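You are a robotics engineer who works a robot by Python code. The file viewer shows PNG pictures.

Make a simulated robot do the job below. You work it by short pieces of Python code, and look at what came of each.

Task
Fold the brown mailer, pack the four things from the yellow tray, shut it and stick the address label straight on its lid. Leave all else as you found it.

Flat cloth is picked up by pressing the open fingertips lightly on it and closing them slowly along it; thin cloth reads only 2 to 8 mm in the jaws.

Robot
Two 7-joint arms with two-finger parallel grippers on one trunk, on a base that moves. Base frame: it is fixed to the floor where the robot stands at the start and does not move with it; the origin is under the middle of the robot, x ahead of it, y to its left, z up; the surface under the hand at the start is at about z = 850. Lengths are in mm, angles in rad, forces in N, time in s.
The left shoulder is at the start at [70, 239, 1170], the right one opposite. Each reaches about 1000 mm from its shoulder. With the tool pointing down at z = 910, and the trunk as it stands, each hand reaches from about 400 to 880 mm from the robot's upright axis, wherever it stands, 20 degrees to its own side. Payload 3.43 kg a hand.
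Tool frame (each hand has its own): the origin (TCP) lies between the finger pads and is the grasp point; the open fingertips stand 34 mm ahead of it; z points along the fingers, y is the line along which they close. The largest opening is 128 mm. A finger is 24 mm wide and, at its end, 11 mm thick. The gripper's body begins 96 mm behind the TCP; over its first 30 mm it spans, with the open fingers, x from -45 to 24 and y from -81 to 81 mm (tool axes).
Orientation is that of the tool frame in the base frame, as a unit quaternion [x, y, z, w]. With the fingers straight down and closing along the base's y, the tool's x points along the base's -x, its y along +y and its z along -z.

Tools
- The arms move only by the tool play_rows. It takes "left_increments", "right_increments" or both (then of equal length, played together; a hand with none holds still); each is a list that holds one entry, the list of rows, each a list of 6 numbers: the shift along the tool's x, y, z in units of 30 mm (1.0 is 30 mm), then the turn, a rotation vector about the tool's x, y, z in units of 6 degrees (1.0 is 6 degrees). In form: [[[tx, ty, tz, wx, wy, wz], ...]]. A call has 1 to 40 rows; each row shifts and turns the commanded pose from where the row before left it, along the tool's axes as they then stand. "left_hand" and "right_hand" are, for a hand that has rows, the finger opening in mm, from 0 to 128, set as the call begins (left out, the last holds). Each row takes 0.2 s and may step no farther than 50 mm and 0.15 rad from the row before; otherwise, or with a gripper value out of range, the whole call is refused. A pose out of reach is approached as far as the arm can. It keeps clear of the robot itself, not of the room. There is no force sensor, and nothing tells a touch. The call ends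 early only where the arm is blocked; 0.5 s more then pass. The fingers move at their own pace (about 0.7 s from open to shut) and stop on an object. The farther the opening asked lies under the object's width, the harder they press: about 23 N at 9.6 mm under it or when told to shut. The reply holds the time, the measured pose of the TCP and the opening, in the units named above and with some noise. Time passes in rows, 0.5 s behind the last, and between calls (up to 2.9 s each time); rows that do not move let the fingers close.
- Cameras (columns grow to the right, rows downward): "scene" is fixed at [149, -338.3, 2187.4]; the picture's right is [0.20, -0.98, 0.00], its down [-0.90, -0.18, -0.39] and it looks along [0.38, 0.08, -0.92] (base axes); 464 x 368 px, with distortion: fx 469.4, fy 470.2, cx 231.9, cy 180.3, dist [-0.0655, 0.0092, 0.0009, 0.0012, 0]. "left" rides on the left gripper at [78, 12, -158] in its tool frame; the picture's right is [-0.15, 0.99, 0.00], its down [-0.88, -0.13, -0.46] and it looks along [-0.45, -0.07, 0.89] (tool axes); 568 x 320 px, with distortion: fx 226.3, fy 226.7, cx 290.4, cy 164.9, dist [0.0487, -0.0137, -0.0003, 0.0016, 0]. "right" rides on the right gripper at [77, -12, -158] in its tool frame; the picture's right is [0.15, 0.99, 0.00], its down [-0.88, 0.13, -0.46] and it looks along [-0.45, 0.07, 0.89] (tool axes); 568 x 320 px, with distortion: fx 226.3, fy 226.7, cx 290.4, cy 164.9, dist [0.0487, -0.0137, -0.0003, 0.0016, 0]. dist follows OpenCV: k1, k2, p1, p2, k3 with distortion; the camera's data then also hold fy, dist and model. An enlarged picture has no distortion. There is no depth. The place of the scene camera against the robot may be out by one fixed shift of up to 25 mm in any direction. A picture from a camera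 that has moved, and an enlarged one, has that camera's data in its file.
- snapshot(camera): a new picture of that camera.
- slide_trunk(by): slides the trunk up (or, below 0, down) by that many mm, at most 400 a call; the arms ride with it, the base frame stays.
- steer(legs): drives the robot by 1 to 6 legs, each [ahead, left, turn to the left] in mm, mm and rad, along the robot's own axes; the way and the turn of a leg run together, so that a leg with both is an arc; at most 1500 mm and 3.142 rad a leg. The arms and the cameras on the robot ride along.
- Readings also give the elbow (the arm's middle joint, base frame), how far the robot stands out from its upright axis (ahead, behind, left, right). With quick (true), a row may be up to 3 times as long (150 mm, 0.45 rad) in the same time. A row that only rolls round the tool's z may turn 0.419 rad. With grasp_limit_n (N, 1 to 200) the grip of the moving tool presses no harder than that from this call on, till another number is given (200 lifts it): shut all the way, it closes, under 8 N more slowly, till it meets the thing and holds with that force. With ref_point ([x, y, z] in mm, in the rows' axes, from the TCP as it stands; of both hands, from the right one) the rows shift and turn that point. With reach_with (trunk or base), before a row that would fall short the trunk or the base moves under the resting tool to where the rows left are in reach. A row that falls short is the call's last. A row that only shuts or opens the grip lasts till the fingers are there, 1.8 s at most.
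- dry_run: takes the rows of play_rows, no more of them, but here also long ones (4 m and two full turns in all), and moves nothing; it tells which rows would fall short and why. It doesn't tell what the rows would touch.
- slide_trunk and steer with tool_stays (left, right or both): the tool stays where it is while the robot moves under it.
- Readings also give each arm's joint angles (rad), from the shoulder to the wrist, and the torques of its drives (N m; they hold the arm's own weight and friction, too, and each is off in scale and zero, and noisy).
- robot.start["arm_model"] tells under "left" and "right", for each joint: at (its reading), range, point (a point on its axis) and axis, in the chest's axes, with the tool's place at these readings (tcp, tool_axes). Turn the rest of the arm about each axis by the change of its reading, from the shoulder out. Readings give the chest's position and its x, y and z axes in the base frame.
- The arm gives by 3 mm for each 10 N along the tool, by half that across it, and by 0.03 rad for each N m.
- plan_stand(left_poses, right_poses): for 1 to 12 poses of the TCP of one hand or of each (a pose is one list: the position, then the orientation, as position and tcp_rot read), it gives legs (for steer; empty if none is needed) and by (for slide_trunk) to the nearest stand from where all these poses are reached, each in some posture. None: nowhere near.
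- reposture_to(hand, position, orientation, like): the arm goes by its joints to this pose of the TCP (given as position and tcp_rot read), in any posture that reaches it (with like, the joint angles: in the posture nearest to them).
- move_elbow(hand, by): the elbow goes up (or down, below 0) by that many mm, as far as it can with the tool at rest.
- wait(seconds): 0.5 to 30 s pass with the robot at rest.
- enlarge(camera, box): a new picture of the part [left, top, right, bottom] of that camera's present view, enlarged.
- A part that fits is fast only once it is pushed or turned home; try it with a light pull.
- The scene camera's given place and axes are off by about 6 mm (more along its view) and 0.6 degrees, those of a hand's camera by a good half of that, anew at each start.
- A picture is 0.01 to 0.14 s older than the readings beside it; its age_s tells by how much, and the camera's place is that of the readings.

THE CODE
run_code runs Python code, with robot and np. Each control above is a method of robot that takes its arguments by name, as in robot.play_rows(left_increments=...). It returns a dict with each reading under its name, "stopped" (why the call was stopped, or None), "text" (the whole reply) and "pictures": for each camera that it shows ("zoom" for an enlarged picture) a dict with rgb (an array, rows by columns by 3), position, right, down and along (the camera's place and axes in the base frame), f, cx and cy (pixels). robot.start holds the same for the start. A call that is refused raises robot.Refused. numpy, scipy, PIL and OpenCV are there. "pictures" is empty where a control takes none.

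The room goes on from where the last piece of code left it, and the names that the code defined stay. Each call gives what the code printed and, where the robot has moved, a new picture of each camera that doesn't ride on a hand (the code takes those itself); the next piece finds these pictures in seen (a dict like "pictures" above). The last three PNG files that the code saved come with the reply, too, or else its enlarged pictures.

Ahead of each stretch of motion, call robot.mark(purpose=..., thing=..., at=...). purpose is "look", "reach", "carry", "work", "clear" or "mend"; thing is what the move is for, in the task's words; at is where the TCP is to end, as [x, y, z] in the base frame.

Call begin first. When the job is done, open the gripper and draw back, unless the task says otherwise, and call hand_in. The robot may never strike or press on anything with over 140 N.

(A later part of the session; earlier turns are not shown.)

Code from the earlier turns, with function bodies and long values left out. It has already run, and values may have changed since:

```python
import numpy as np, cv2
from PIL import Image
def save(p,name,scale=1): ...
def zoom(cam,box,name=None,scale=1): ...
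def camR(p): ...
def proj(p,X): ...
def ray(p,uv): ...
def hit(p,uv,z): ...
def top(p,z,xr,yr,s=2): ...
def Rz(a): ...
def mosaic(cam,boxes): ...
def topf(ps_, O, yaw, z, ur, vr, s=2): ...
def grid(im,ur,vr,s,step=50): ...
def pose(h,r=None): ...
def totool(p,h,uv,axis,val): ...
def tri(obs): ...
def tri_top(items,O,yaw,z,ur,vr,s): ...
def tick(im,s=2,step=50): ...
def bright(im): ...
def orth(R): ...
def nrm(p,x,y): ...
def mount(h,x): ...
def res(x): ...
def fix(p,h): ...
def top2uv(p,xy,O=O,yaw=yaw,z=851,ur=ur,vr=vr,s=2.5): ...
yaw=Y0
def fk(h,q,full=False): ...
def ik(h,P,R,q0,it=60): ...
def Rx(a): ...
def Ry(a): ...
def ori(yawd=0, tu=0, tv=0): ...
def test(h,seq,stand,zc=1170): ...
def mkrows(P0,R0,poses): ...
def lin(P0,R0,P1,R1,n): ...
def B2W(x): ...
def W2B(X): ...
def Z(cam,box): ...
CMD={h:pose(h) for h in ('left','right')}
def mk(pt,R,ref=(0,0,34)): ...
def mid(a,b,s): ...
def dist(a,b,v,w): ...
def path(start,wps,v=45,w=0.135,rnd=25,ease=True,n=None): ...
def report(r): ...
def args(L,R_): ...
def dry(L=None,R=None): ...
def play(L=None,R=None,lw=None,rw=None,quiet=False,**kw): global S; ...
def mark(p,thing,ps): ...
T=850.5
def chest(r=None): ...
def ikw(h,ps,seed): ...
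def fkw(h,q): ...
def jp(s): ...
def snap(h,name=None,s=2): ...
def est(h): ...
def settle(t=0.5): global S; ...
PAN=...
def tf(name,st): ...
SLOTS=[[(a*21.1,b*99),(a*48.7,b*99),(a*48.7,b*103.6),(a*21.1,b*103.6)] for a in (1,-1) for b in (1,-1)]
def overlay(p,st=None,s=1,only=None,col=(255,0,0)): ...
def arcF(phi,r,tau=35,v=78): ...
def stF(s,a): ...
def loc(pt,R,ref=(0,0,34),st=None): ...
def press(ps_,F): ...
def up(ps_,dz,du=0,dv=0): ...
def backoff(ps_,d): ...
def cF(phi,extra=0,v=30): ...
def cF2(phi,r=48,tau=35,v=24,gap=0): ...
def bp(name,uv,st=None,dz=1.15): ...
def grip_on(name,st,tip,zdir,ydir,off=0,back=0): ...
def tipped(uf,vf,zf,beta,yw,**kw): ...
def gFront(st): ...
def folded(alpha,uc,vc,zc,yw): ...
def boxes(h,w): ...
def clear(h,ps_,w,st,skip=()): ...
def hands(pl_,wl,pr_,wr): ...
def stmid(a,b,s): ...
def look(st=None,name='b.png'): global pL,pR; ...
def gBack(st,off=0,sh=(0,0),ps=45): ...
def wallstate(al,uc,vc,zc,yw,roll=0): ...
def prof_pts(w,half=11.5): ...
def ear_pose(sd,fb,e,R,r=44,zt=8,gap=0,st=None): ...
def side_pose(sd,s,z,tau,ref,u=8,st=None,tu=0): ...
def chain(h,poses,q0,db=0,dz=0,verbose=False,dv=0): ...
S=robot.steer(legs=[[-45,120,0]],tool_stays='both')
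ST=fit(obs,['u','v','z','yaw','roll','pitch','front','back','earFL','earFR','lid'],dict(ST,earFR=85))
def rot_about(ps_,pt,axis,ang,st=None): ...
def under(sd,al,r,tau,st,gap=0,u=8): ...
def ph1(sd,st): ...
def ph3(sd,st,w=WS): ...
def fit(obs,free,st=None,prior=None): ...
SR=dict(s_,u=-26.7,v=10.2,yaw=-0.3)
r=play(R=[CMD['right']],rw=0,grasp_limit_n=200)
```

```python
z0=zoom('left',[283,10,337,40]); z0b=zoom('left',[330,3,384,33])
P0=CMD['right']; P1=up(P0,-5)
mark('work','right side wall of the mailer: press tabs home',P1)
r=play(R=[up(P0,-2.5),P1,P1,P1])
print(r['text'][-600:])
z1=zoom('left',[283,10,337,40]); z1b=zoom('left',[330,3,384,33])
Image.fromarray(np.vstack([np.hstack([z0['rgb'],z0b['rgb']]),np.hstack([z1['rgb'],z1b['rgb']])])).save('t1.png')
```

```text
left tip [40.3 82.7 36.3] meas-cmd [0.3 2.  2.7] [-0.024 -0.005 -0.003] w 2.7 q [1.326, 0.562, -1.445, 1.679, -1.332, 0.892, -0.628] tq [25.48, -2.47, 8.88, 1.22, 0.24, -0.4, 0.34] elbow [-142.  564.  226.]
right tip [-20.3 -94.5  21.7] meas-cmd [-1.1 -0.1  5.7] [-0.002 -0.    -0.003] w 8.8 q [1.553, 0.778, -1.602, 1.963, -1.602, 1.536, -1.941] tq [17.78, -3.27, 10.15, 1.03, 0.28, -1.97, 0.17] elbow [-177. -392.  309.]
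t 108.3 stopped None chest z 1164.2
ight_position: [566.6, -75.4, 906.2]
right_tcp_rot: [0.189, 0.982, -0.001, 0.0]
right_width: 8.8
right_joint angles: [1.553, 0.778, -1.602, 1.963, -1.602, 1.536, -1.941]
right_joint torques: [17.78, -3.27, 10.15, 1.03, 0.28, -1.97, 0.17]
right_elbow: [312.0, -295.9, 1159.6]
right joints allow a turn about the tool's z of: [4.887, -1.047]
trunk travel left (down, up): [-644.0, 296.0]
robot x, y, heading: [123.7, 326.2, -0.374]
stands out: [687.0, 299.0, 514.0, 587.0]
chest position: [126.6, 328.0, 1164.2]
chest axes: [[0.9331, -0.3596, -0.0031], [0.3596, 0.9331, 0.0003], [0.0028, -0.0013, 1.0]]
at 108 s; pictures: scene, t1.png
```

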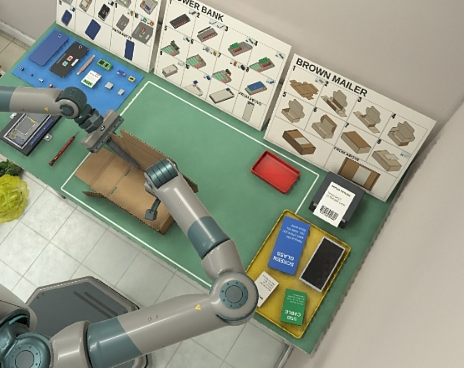

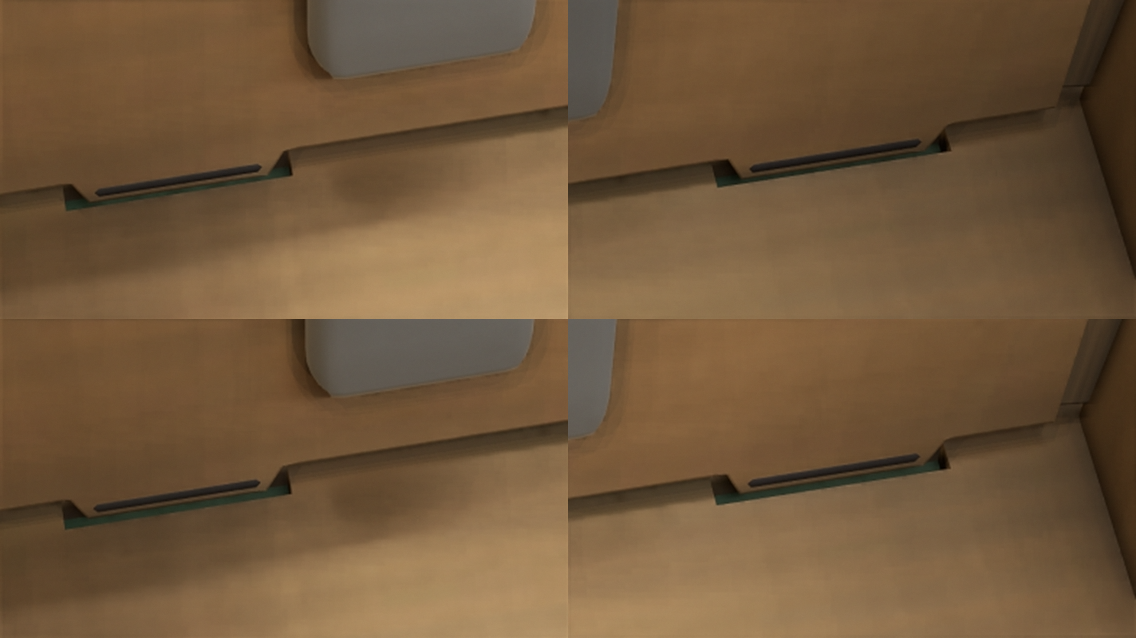

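```python
print(SLOTS)
SB=dict(SR,outR=90,stripR=90,inR=90,earFR=90,earBR=90,front=81,back=89)
look(SB,'s1.png')
A=CMD['left']; R57=ori(90,0,57)
e0=ear_pose(1,1,0,R57,43,10,gap=6,st=SB)
print('e0 tip',W2B(e0[0]+34*e0[1][:,2]).round(1))
W1=loc([66.5,192,26],ori(90,0,55),st=SB)
Lw=path(A,[(W1,28)])
for bk in (83,89):
    print(bk,min(clear('left',p,24,dict(SB,back=bk))[0] for p in Lw), [clear('left',p,24,dict(SB,back=bk))[0][0] for p in Lw])
W2=loc([85,188,24],R57,st=SB)
es=[ear_pose(1,1,e,R57,43,10,st=SB) for e in (15,30,45,60,75,90,105,120,135,150,162,171)]
for e,p in zip((15,30,45,60,75,90,105,120,135,150,162,171),es):
    print(e,W2B(p[0]+34*p[1][:,2]).round(1),clear('left',p,0,dict(SB,earBL=e),skip=('earBL',))[:2],hands(p,0,CMD['right'],9))
print(chain('left',Lw+[W2,e0]+es,S['left_joint angles']))
```

```text
[[(21.1, 99), (48.7, 99), (48.7, 103.6), (21.1, 103.6)], [(21.1, -99), (48.7, -99), (48.7, -103.6), (21.1, -103.6)], [(-21.1, 99), (-48.7, 99), (-48.7, 103.6), (-21.1, 103.6)], [(-21.1, -99), (-48.7, -99), (-48.7, -103.6), (-21.1, -103.6)]]
e0 tip [ 58.4 157.5  19.8]
83 (-1.4, 'shank-', 'flapL') [-1.4, 4.2, 4.5, 5.7, 10.7, 14.0]
89 (6.3, 'body', 'flapL') [6.3, 10.3, 10.4, 10.6, 13.5, 14.0]
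15 [ 40.8 159.2  19.8] [(7.4, 'tip+', 'outL'), (7.6, 'tip-', 'outL')] (213.7, 'tip+', 'body')
30 [ 29.  157.9  19.8] [(7.5, 'tip+', 'outL'), (7.5, 'tip-', 'outL')] (212.5, 'tip+', 'body')
45 [ 17.8 153.2  19.8] [(7.4, 'tip+', 'outL'), (7.4, 'tip-', 'outL')] (208.6, 'tip+', 'body')
60 [  8.  145.2  19.8] [(7.6, 'tip+', 'outL'), (7.6, 'tip-', 'outL')] (201.9, 'tip+', 'body')
75 [  0.8 134.8  19.8] [(7.4, 'tip+', 'outL'), (7.4, 'tip-', 'outL')] (193.5, 'tip+', 'body')
90 [ -3.1 122.6  19.8] [(7.4, 'tip+', 'outL'), (7.4, 'tip-', 'outL')] (183.8, 'tip+', 'body')
105 [ -4.1 112.6  19.8] [(7.5, 'tip+', 'floor'), (7.5, 'tip+', 'outL')] (176.2, 'tip+', 'body')
120 [ -2.6 102.3  19.8] [(7.7, 'tip+', 'floor'), (7.7, 'tip-', 'floor')] (168.5, 'tip+', 'body')
135 [ 1.2 92.5 19.8] [(7.5, 'tip+', 'floor'), (7.5, 'tip-', 'floor')] (159.8, 'tip+', 'shank+')
150 [ 7.8 83.5 19.8] [(7.6, 'tip+', 'floor'), (7.6, 'tip-', 'floor')] (150.9, 'tip+', 'shank+')
162 [14.8 77.5 19.8] [(6.2, 'shank-', 'back'), (7.6, 'tip+', 'floor')] (145.3, 'tip+', 'shank+')
171 [20.7 74.1 19.8] [(0.3, 'shank-', 'back'), (3.7, 'shank-', 'flapL')] (142.5, 'tip+', 'shank+')
(0.0, 0.71, 167, 565, array([ 1.16635634,  0.60148933, -1.3688747 ,  1.69941067, -1.25670588,
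        0.76088527, -0.7991549 ]))
at 108 s; pictures: s1.png
```

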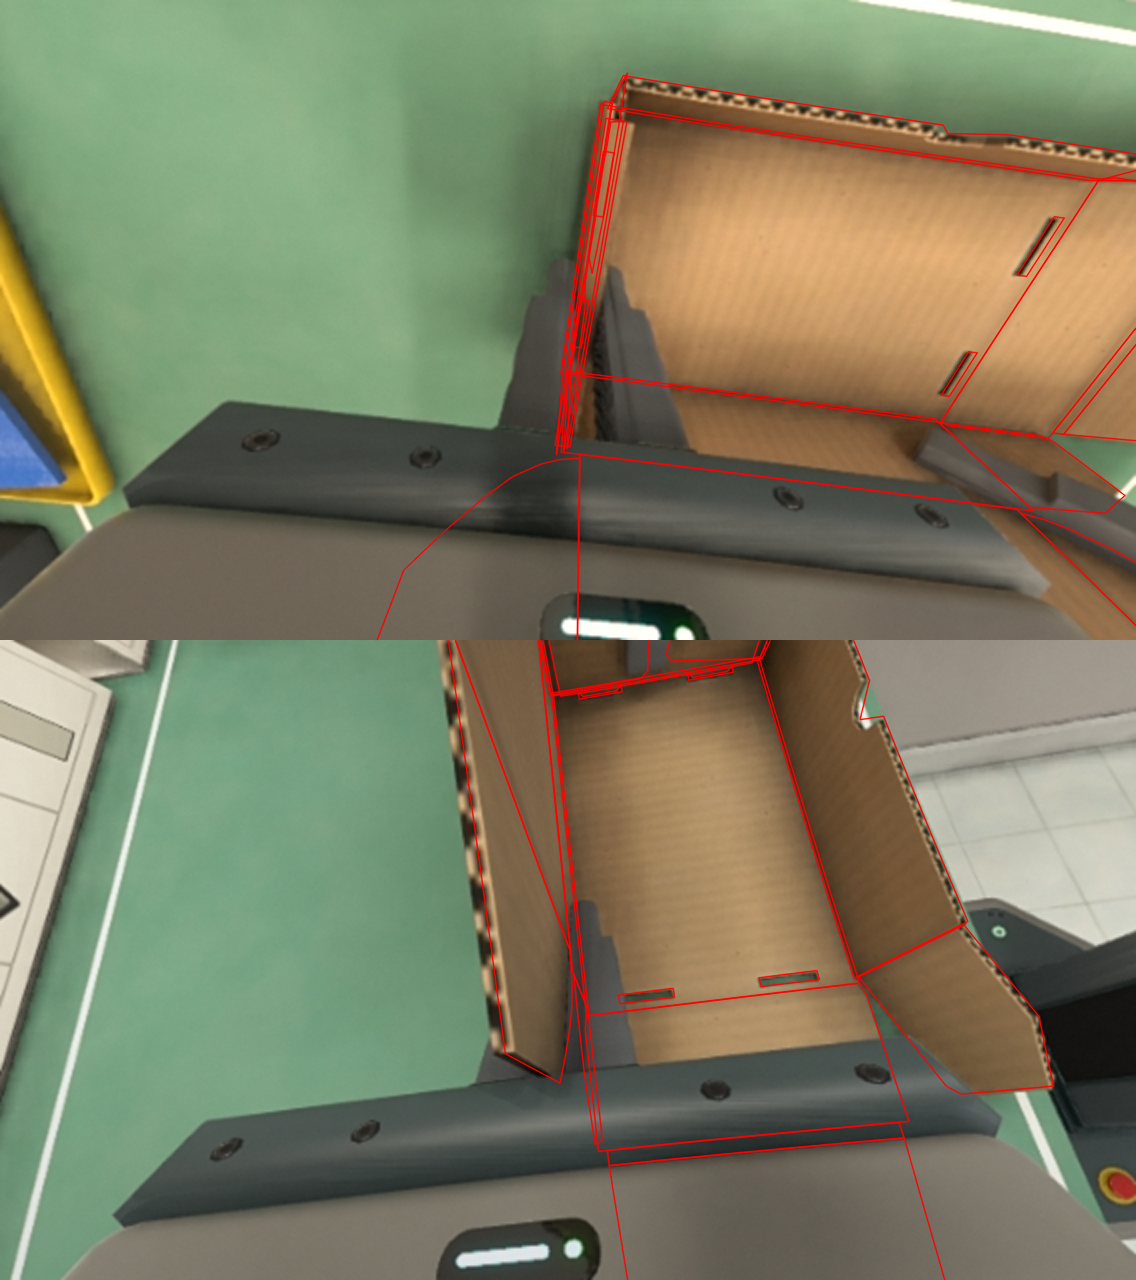

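```python
P2=up(P0,-15)
mark('work','right side wall of the mailer: press tabs home',P2)
r=play(R=[up(P0,-8),up(P0,-11.5),P2,P2])
z1=zoom('left',[283,10,337,40]); z1b=zoom('left',[330,3,384,33])
Image.fromarray(np.vstack([np.hstack([z0['rgb'],z0b['rgb']]),np.hstack([z1['rgb'],z1b['rgb']])])).save('t1.png')
print(r['text'][:200])
```

```text
left tip [40.2 82.8 36.4] meas-cmd [0.2 2.1 2.9] [-0.022 -0.007 -0.004] w 2.7 q [1.326, 0.56, -1.447, 1.676, -1.332, 0.892, -0.63] tq [26.32, -1.8, 8.44, 1.26, 0.59, 0.07, 0.3] elbow [-144.  563.  225.]
right tip [-19.  -94.5  18.1] meas-cmd [ 0.1 -0.1 12.1] [-0.001 -0.004 -0.003] w 8.8 q [1.546, 0.777, -1.604, 1.96, -1.611, 1.531, -1.946] tq [12.54, -2.77, 4.32, -0.17, -0.69, -2.73, -0.05] elbow [-179. -392.  303.]
t 109.3 stopped None chest z 1163.5
time_s: 109.3
left_position: [696.5, 90.5, 910.5]
left_tcp_rot: [-0.519, 0.76, -0.217, -0.326]
left_width: 2.7
left_joint angles: [1.326, 0.56, -1.447, 1.676, -1.332, 0.892, -0.63]
left_joint torques:
at 109 s; pictures: scene, t1.png
```

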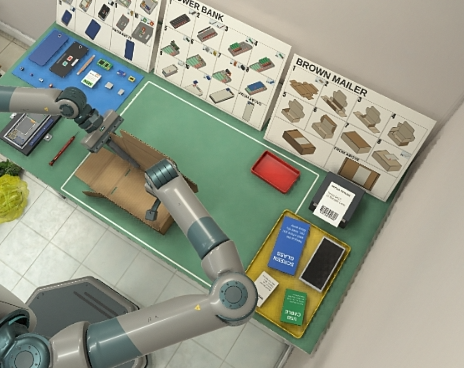

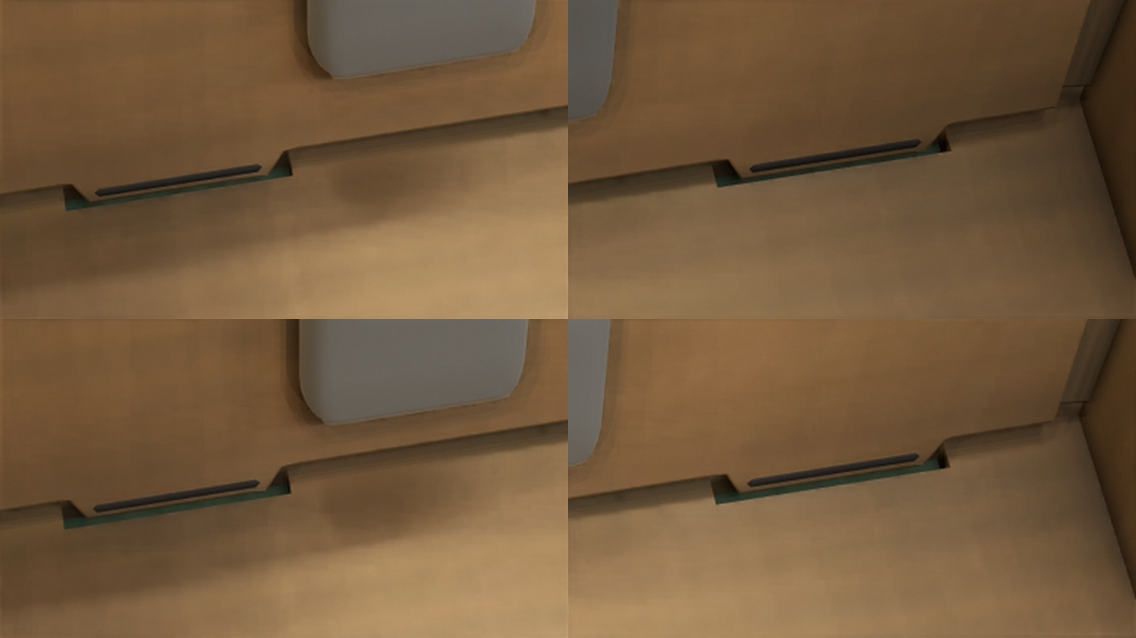

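```python
za=Z('left',[283,18,311,34]); zb=Z('left',[343,10,371,26])
print(za['f'],za['cx'],za['cy'],W2B(za['position']),Rz(-yaw)@za['along'])
Image.fromarray(np.vstack([cv2.resize(bright(za['rgb']),None,fx=2,fy=2,interpolation=cv2.INTER_CUBIC),cv2.resize(bright(zb['rgb']),None,fx=2,fy=2,interpolation=cv2.INTER_CUBIC)])).save('t2.png')
zc=Z('left',[305,165,345,187]); zd=Z('right',[290,30,370,75])
Image.fromarray(np.vstack([cv2.resize(bright(zc['rgb']),None,fx=2,fy=2,interpolation=cv2.INTER_CUBIC),cv2.resize(bright(zd['rgb']),None,fx=2,fy=2,interpolation=cv2.INTER_CUBIC)])).save('t3.png')
print(za['rgb'].shape)
```

```text
3579.4 183.1 2315.9 [ 27.14708229 170.18414441 225.25189171] [ 0.05212106 -0.32518969 -0.94421134]
(319, 568, 3)
at 109 s; pictures: t2.png, t3.png
```

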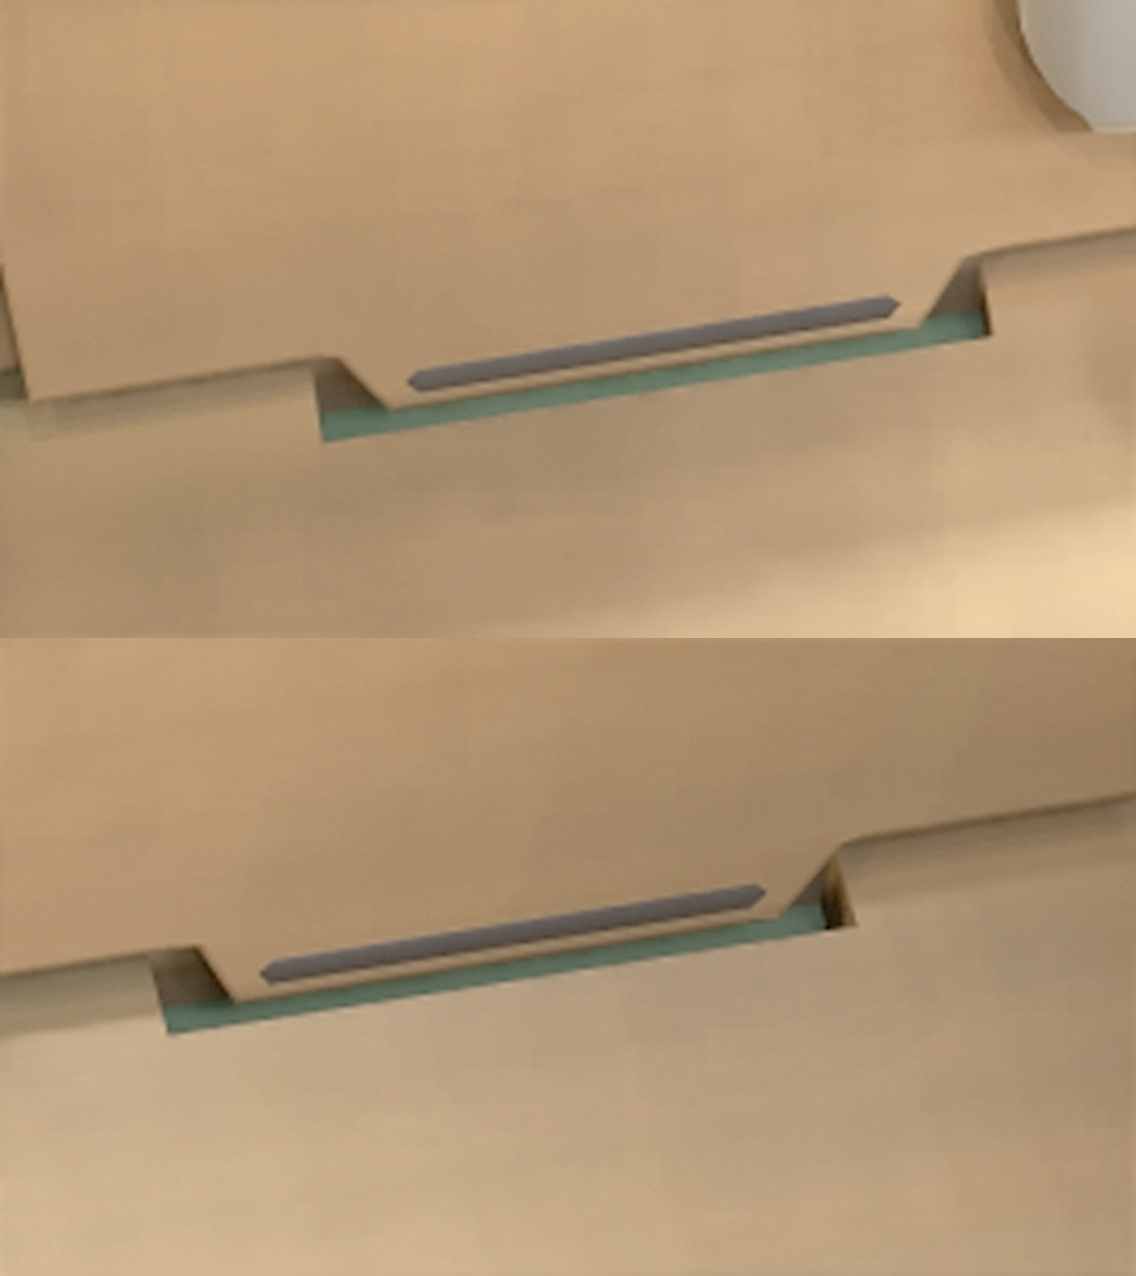

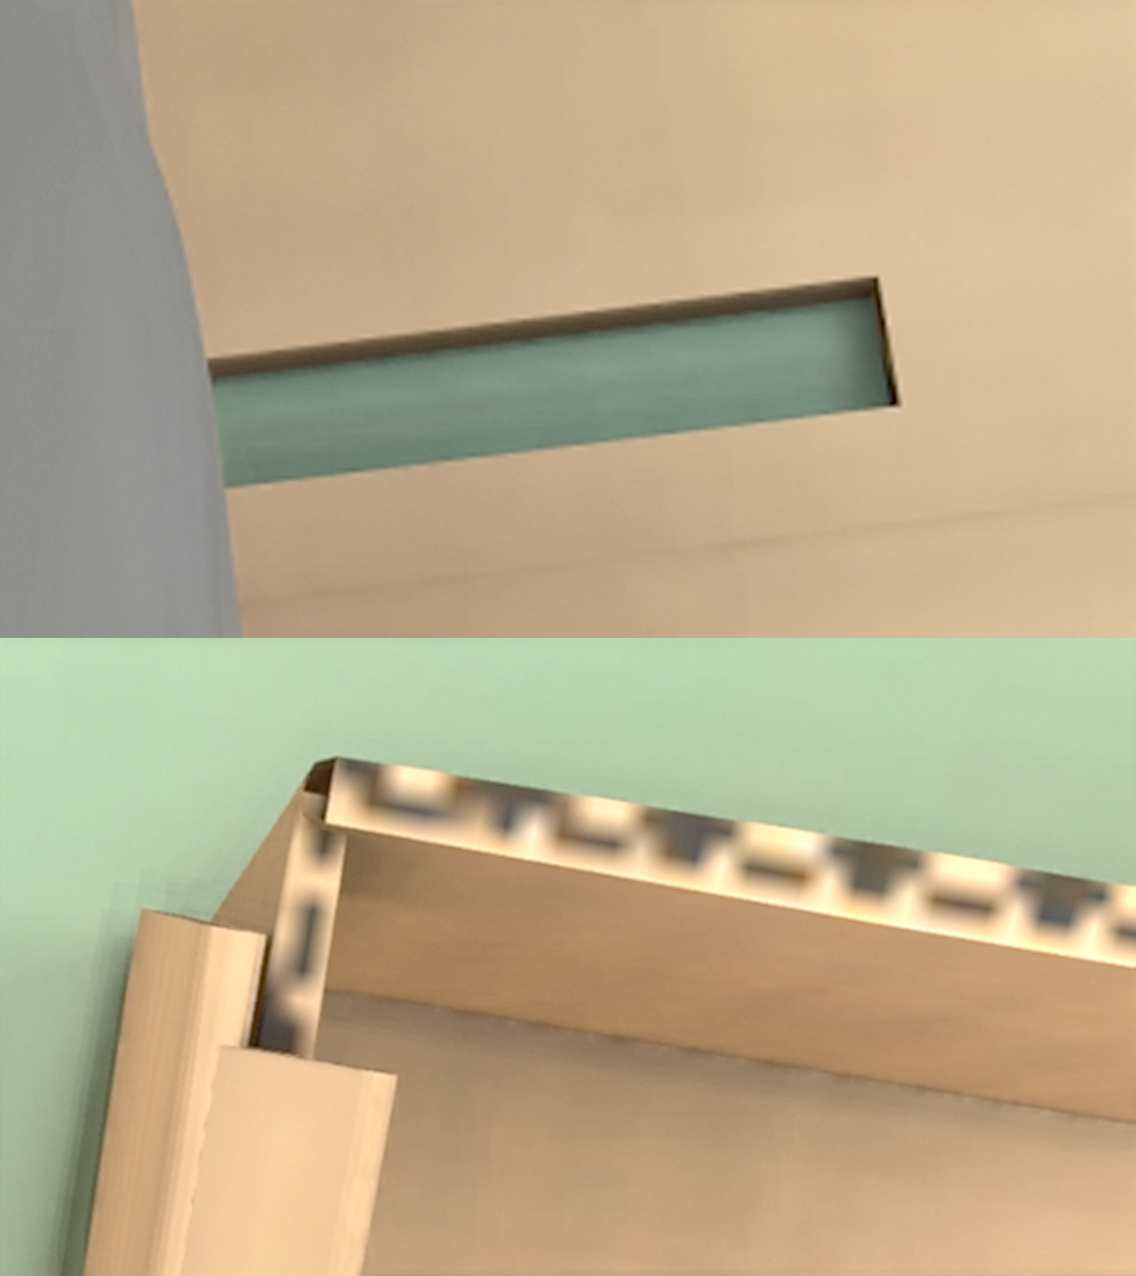

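```python
def h2(p,px,z,s=2): return W2B(hit(p,[(np.array(px)+.5)/s-.5],z)[0])
for n,px in dict(nearL=(323,441),nearR=(992,333),farbotL=(321,413),wallL=(316,358),wallR=(979,254),tabL=(385,409),tabR=(922,322),lineL=(408,383),shadowL=(316,395)).items():
    print(n,h2(za,px,3).round(2))
for n,px in dict(farTop=(877,277),farBot=(873,295),near=(899,405),crease=(900,528)).items(): print(n,h2(zc,px,3).round(2))
print(W2B(zc['position']))
```

```text
nearL [-8.00000e-02 -1.06855e+03 -8.47500e+02]
nearR [ -132.93 -1068.03  -847.5 ]
farbotL [-4.70000e-01 -1.07586e+03 -8.47500e+02]
wallL [-1.02000e+00 -1.09035e+03 -8.47500e+02]
wallR [ -133.22 -1088.93  -847.5 ]
tabL [  -13.08 -1074.17  -847.5 ]
tabR [ -119.86 -1073.81  -847.5 ]
lineL [  -18.31 -1079.92  -847.5 ]
shadowL [ 1.00000e-02 -1.08074e+03 -8.47500e+02]
farTop [-127.24 -119.72 -847.5 ]
farBot [-126.03 -116.68 -847.5 ]
near [-127.02  -97.06 -847.5 ]
crease [-123.52  -76.01 -847.5 ]
[ 27.14708229 170.18414441 225.25189171]
at 109 s; pictures: none, as the robot has not moved
```

```python
def h2(p,px,z,s=2): return W2B(hit(p,[(np.array(px)+.5)/s-.5],z+T)[0])
for n,px in dict(nearL=(323,441),nearR=(992,333),farbotL=(321,413),wallL=(316,358),wallR=(979,254),tabL=(385,409),tabR=(922,322),lineL=(408,383),shadowL=(316,395)).items():
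    print(n,h2(za,px,3).round(2))
for n,px in dict(farTop=(877,277),farBot=(873,295),near=(899,405),crease=(900,528)).items(): print(n,h2(zc,px,3).round(2))
for n,px in dict(outer_out=(265,935),ear_out=(268,935),ear_in=(333,935),strip_l=(220,1046),strip_r=(396,1075),wall_o=(400,768),wall_i=(392,836)).items(): print(n,h2(zd,(px[0],px[1]-638),64).round(2))
print(W2B(zd['position']))
```

```text
nearL [ 21.51 -86.46   3.  ]
nearR [ -6.02 -86.35   3.  ]
farbotL [ 21.43 -87.97   3.  ]
wallL [ 21.31 -90.97   3.  ]
wallR [ -6.08 -90.68   3.  ]
tabL [ 18.81 -87.62   3.  ]
tabR [ -3.31 -87.55   3.  ]
lineL [ 17.73 -88.81   3.  ]
shadowL [ 21.52 -88.98   3.  ]
farTop [ -4.84 110.12   3.  ]
farBot [ -4.59 110.75   3.  ]
near [ -4.79 114.82   3.  ]
crease [ -4.07 119.18   3.  ]
outer_out [-95.58 -94.06  64.  ]
ear_out [-95.59 -93.94  64.  ]
ear_in [-95.96 -91.36  64.  ]
strip_l [-91.32 -95.16  64.  ]
strip_r [-91.28 -87.85  64.  ]
wall_o [-102.12  -89.85   64.  ]
wall_i [-99.75 -89.7   64.  ]
[ -96.57615337 -104.31793946  210.03138633]
at 109 s; pictures: none, as the robot has not moved
```

```python
P3=up(P0,-3)
mark('work','right side wall of the mailer: check that the tabs hold',P3)
play(R=[up(P0,-9),P3],quiet=True)
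play(R=[P3],rw=17)
z1=zoom('left',[283,10,337,40]); z1b=zoom('left',[330,3,384,33])
Image.fromarray(np.vstack([np.hstack([z0['rgb'],z0b['rgb']]),np.hstack([z1['rgb'],z1b['rgb']])])).save('t1.png')
look(SB,'s1.png')
```

```text
left tip [39.8 81.9 34.6] meas-cmd [-0.1  1.1  1.1] [-0.021 -0.001 -0.003] w 2.7 q [1.33, 0.559, -1.447, 1.682, -1.333, 0.89, -0.62] tq [26.24, 0.32, 8.28, -0.32, -0.11, 0.09, 0.1] elbow [-142.  563.  228.]
right tip [-20.7 -92.4  18.3] meas-cmd [-1.5  2.   0.3] [-0.002 -0.     0.001] w 17.5 q [1.548, 0.775, -1.6, 1.965, -1.607, 1.534, -1.941] tq [21.63, 0.64, 13.31, 0.1, -0.37, -0.19, -0.06] elbow [-180. -391.  305.]
t 110.5 stopped None chest z 1162.0
at 111 s; pictures: scene, t1.png, s1.png
```

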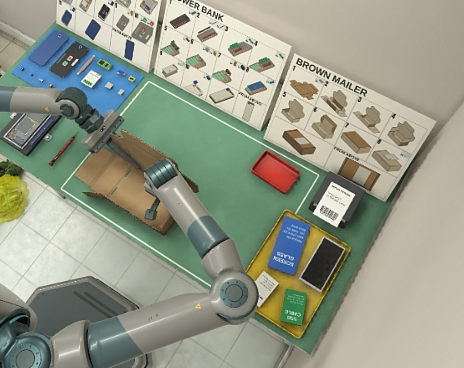

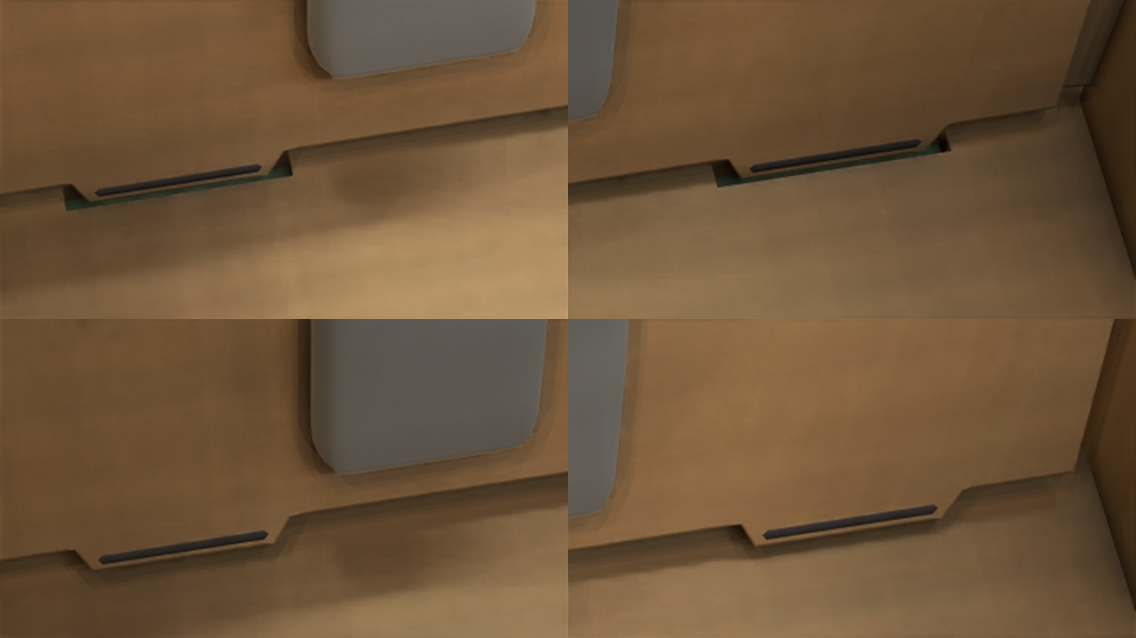

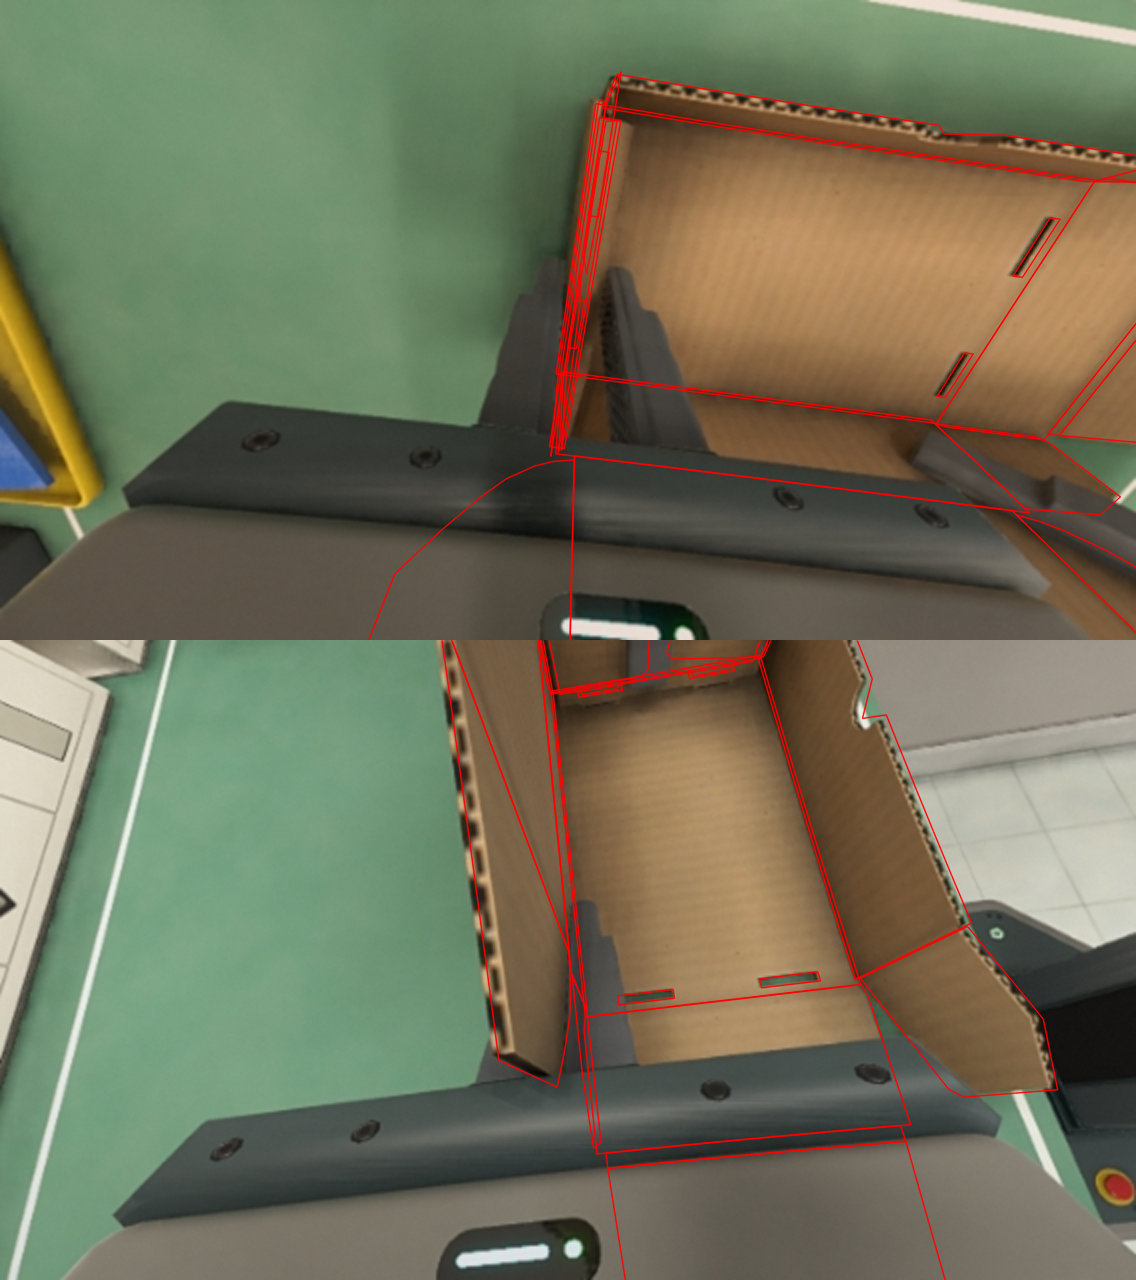

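```python
ze=Z('right',[285,32,345,66]); zf=Z('right',[285,55,345,89]); zg=Z('left',[345,5,393,32]); zh=Z('left',[272,14,320,41])
def two(a,b,n): Image.fromarray(np.vstack([cv2.resize(bright(x['rgb']),None,fx=2,fy=2,interpolation=cv2.INTER_CUBIC) for x in (a,b)])).save(n)
two(ze,zf,'t2.png'); two(zg,zh,'t3.png')
zi=Z('right',[255,60,355,230]); save(zi,'t4.png',2); print(zi['rgb'].shape)
```

```text
(319, 568, 3)
at 111 s; pictures: t2.png, t3.png, t4.png
```

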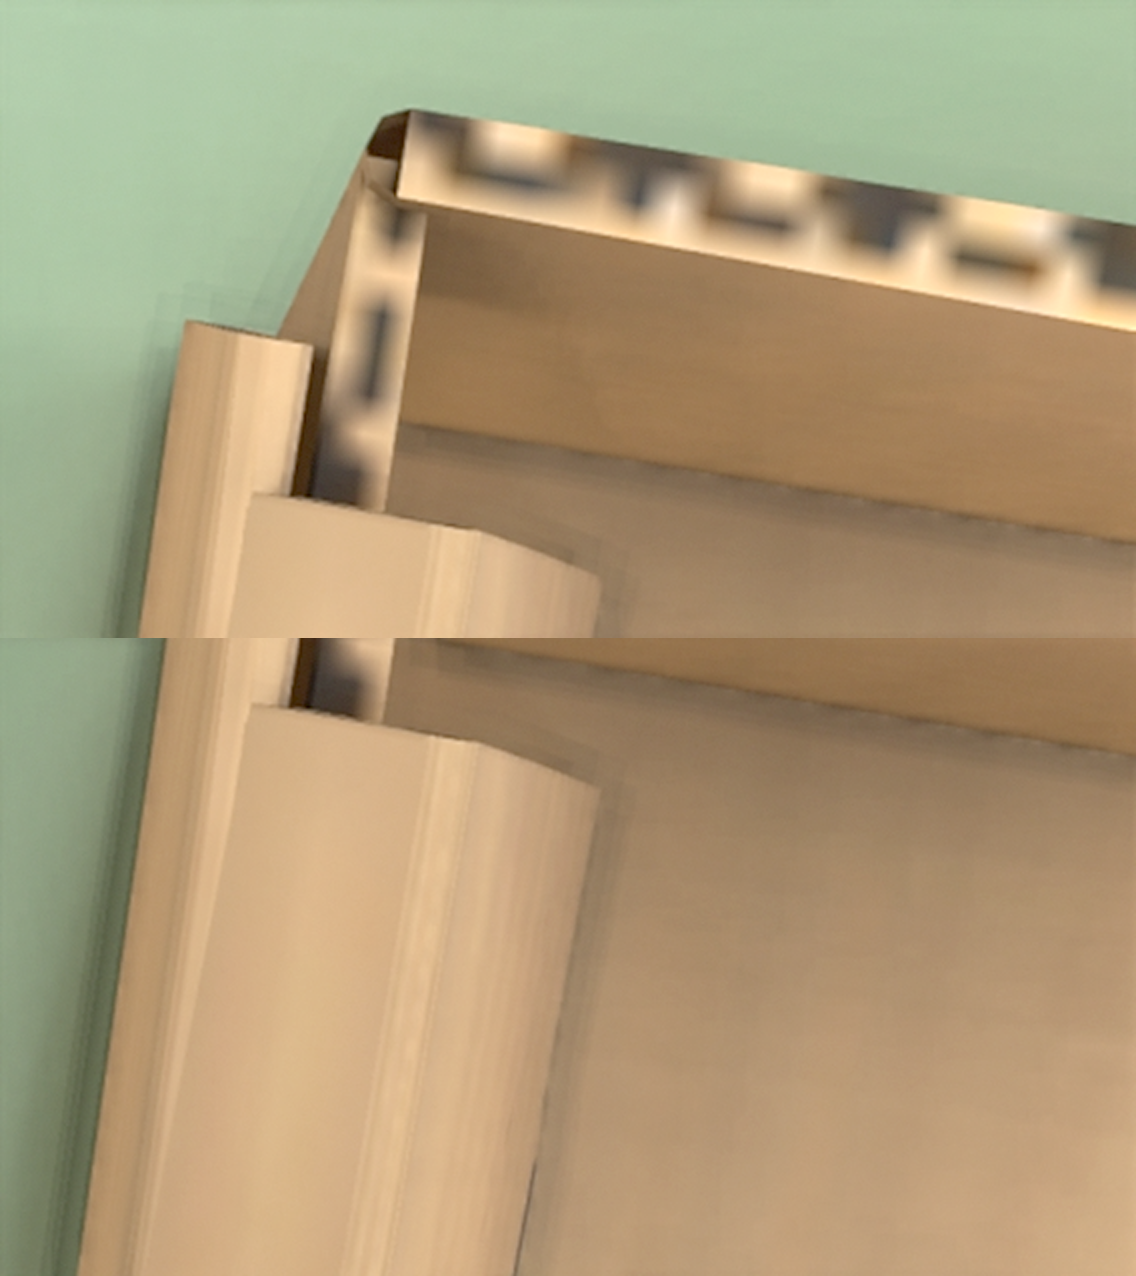

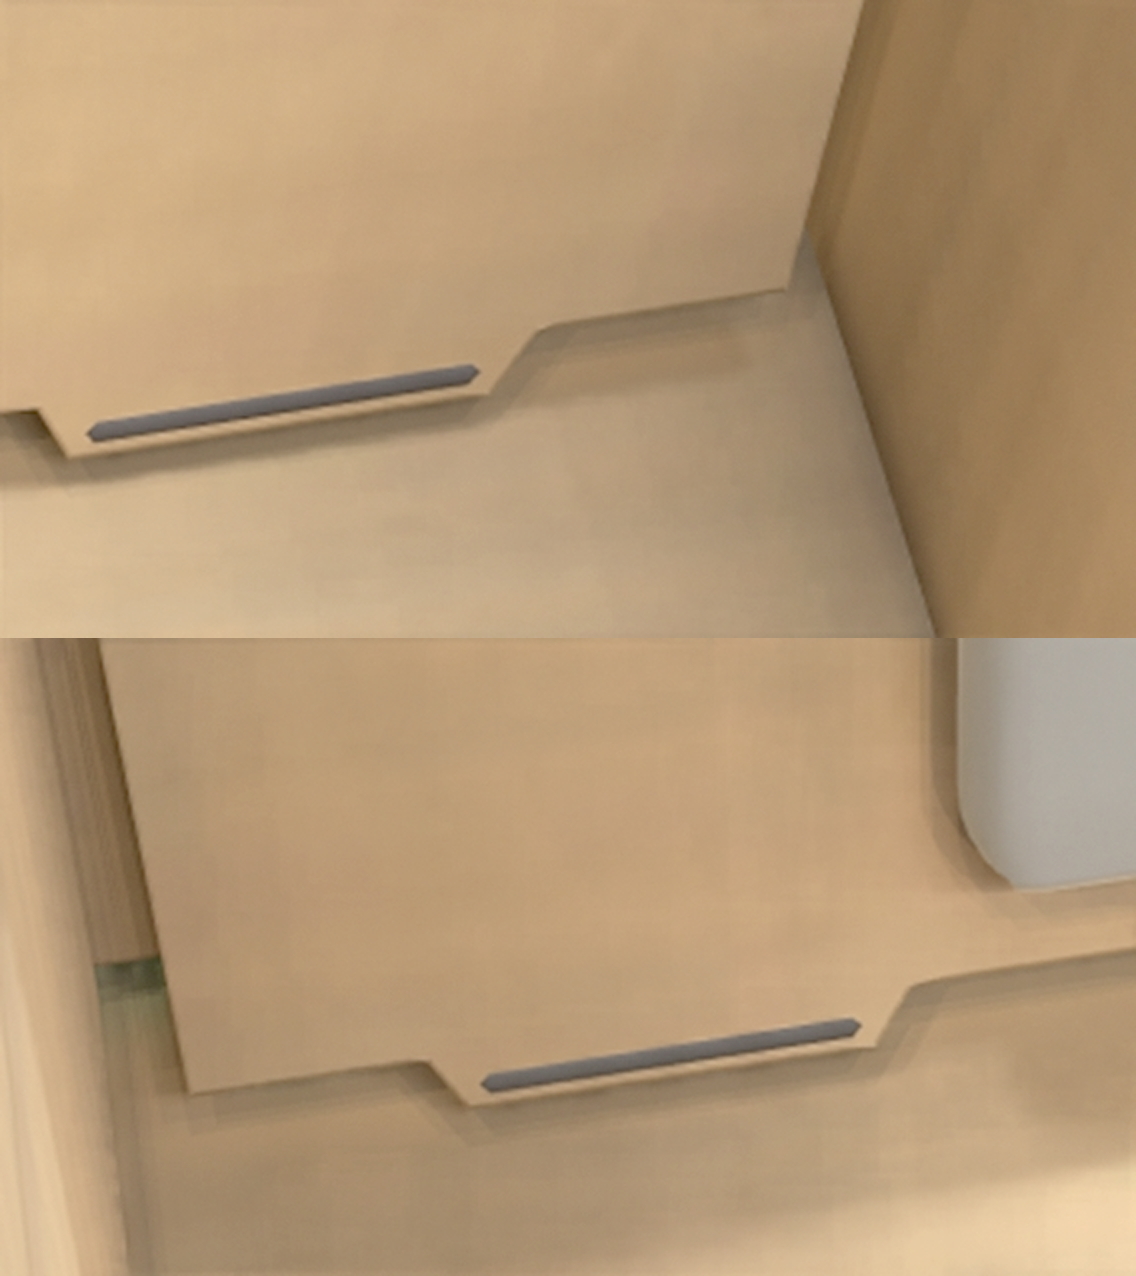

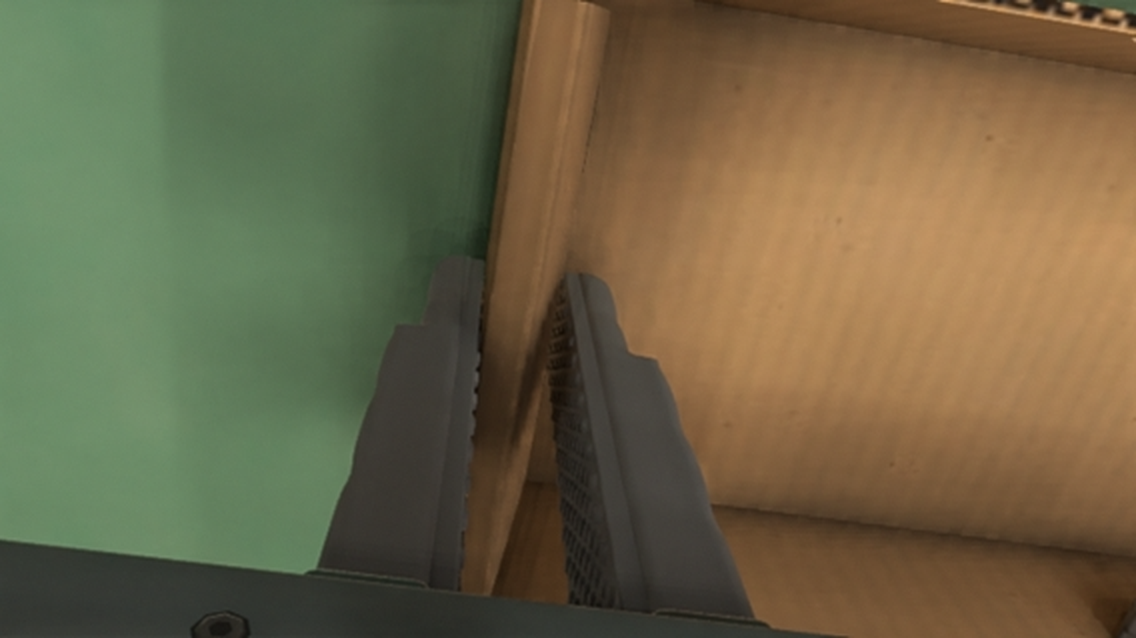

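```python
for n,px in dict(outer_o=(236,333),outer_i=(313,345),outer_bot=(188,321),strip_l=(252,492),strip_r=(435,527),cyl_r=(481,531),ear_o=(313,497),ear_i=(384,511),wall_o=(410,110),wall_i=(398,197)).items(): print(n,h2(ze,px,64).round(2))
for n,px in dict(outer_bot=(188,321),crease1=(402,424),crease2=(1130,542),corner=(600,578)).items(): print(n,h2(ze,px,2.4).round(2), h2(ze,px,6).round(2))
q=lambda px:(np.array(px)+.5)/2-.5
X,e=tri([(ze,q((600,578))),(zg,q((788,289)))]); print(W2B(X),e)
for n,px in dict(corner=(788,289),tabR=(487,394),tabL=(68,457),crease=(815,262),crease2=(935,630)).items(): print(n,h2(zg,px,2.4).round(2))
print(W2B(ze['position']),W2B(zg['position']))
```

```text
outer_o [-94.61 -98.98  64.  ]
outer_i [-94.62 -96.62  64.  ]
outer_bot [ -94.72 -100.47   64.  ]
strip_l [-90.36 -97.81  64.  ]
strip_r [-90.2  -92.07  64.  ]
cyl_r [-90.29 -90.64  64.  ]
ear_o [-90.49 -95.93  64.  ]
ear_i [-90.42 -93.7   64.  ]
wall_o [-101.19  -94.81   64.  ]
wall_i [-98.89 -94.76  64.  ]
outer_bot [-94.4 -99.4   2.4] [-94.42 -99.47   6.  ]
crease1 [-91.79 -89.62   2.4 ] [-91.86 -89.85   6.  ]
crease2 [-91.77 -57.23   2.4 ] [-91.84 -58.02   6.  ]
corner [-87.02 -79.93   2.4 ] [-87.17 -80.33   6.  ]
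[-87.32781708 -80.01109081   4.07881809] [0.3, 0.3]
corner [-88.45 -81.82   2.4 ]
tabR [-72.11 -77.99   2.4 ]
tabL [-50.49 -78.25   2.4 ]
crease [-90.19 -83.35   2.4 ]
crease2 [-90.36 -57.89   2.4 ]
[ -95.47011922 -103.02156727  211.02339609] [ 27.32012706 169.1734596  223.16024032]
at 111 s; pictures: none, as the robot has not moved
```

```python
for n,px,z_ in (('outer_bot',(143,908),1.2),('outer_o',(207,922),64),('outer_i',(265,935),64),('strip_l',(220,1046),65.5),('strip_m',(366,1071),66),('strip_r',(396,1075),65),('crease',(327,990),2.4),('wall_o',(336,757),63.5),('wall_i',(327,824),63.5)):
    print(n,h2(zd,(px[0],px[1]-638),z_).round(2))
im=cv2.resize(bright(zd['rgb']),None,fx=2,fy=2,interpolation=cv2.INTER_CUBIC)[220:640,40:500]
Image.fromarray(cv2.resize(im,None,fx=2.5,fy=2.5,interpolation=cv2.INTER_CUBIC)).save('t2.png')
print(prof_pts(0).round(1)[:60].tolist())
```

```text
outer_bot [-95.52 -96.81   1.2 ]
outer_o [-95.71 -96.45  64.  ]
outer_i [-95.58 -94.06  64.  ]
strip_l [-91.38 -95.25  65.5 ]
strip_m [-91.33 -89.3   66.  ]
strip_r [-91.32 -87.96  65.  ]
crease [-92.87 -85.7    2.4 ]
wall_o [-102.16  -92.37   63.5 ]
wall_i [-99.81 -92.29  63.5 ]
[[-11.5, -0.0, 34.0], [-11.5, 0.0, 34.0], [11.5, -0.0, 34.0], [11.5, 0.0, 34.0], [-11.5, -6.5, 34.3], [-11.5, 6.5, 34.3], [11.5, -6.5, 34.3], [11.5, 6.5, 34.3], [-11.5, -9.5, 32.5], [-11.5, 9.5, 32.5], [11.5, -9.5, 32.5], [11.5, 9.5, 32.5], [-9.8, -11.0, 29.0], [-9.8, 11.0, 29.0], [9.8, -11.0, 29.0], [9.8, 11.0, 29.0], [-9.8, -11.0, -4.0], [-9.8, 11.0, -4.0], [9.8, -11.0, -4.0], [9.8, 11.0, -4.0]]
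at 111 s; pictures: t2.png
```

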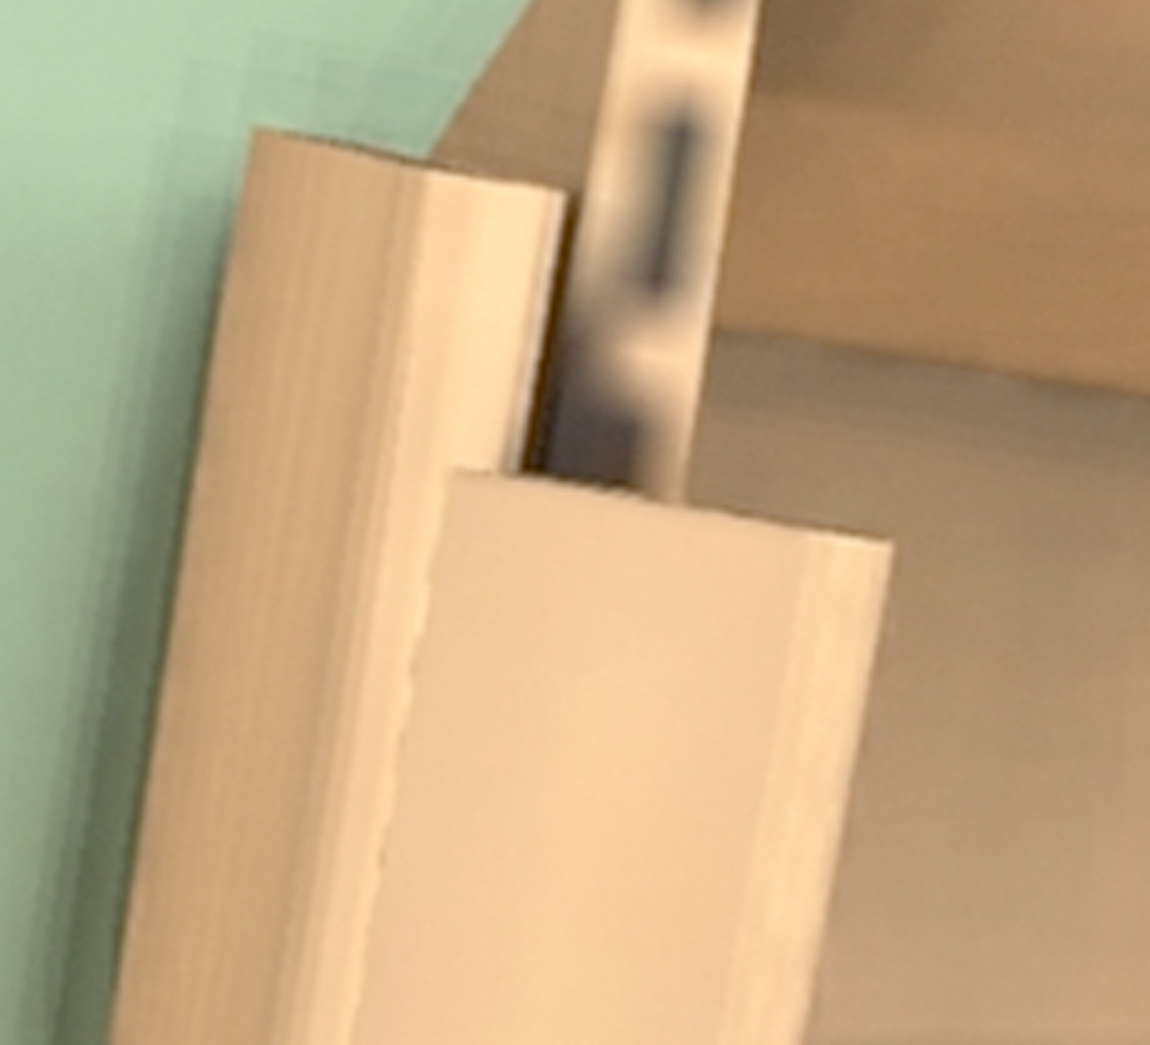

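```python
SB.update(front=83.6)
P4=up(P0,-2,0,-3.3)
mark('work','right side wall of the mailer: hold it shut',P4)
play(R=[P4,P4],rw=0)
A=CMD['left']
W1=loc([66.5,186,28],ori(90,0,55),st=SB)
mark('clear','back wall of the mailer',W1)
play(L=path(A,[(W1,30)]),lw=24)
look(SB,'s1.png')
```

```text
left tip [40.1 82.4 34.6] meas-cmd [0.3 1.7 1.1] [-0.021 -0.001 -0.001] w 2.7 q [1.33, 0.56, -1.447, 1.682, -1.333, 0.892, -0.62] tq [26.8, -0.46, 7.63, -0.2, -0.27, 0.41, 0.16] elbow [-142.  563.  228.]
right tip [-20.7 -95.3  19.3] meas-cmd [-1.3  2.4  0.3] [-0.001  0.004 -0.001] w 8.7 q [1.548, 0.782, -1.6, 1.963, -1.606, 1.536, -1.95] tq [22.63, 0.42, 14.37, 0.44, -0.27, -0.09, -0.01] elbow [-178. -390.  304.]
t 111.1 stopped None chest z 1161.9
left tip [ 41.2 197.3  27.1] meas-cmd [ 0.2  1.5 -0.9] [-0.001 -0.006  0.005] w 23.7 q [1.152, 0.796, -1.292, 1.674, -1.1, 0.918, -1.014] tq [25.84, 4.04, 10.36, 1.1, 0.54, -0.43, 0.16] elbow [-216.  647.  196.]
right tip [-20.7 -94.9  19.4] meas-cmd [-1.3  2.8  0.4] [-0.001  0.004 -0.003] w 8.6 q [1.541, 0.78, -1.604, 1.962, -1.613, 1.531, -1.948] tq [21.34, -0.03, 12.98, 0.24, -0.24, 0.36, 0.12] elbow [-181. -394.  306.]
t 112.7 stopped None chest z 1166.9
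at 113 s; pictures: scene, s1.png
```

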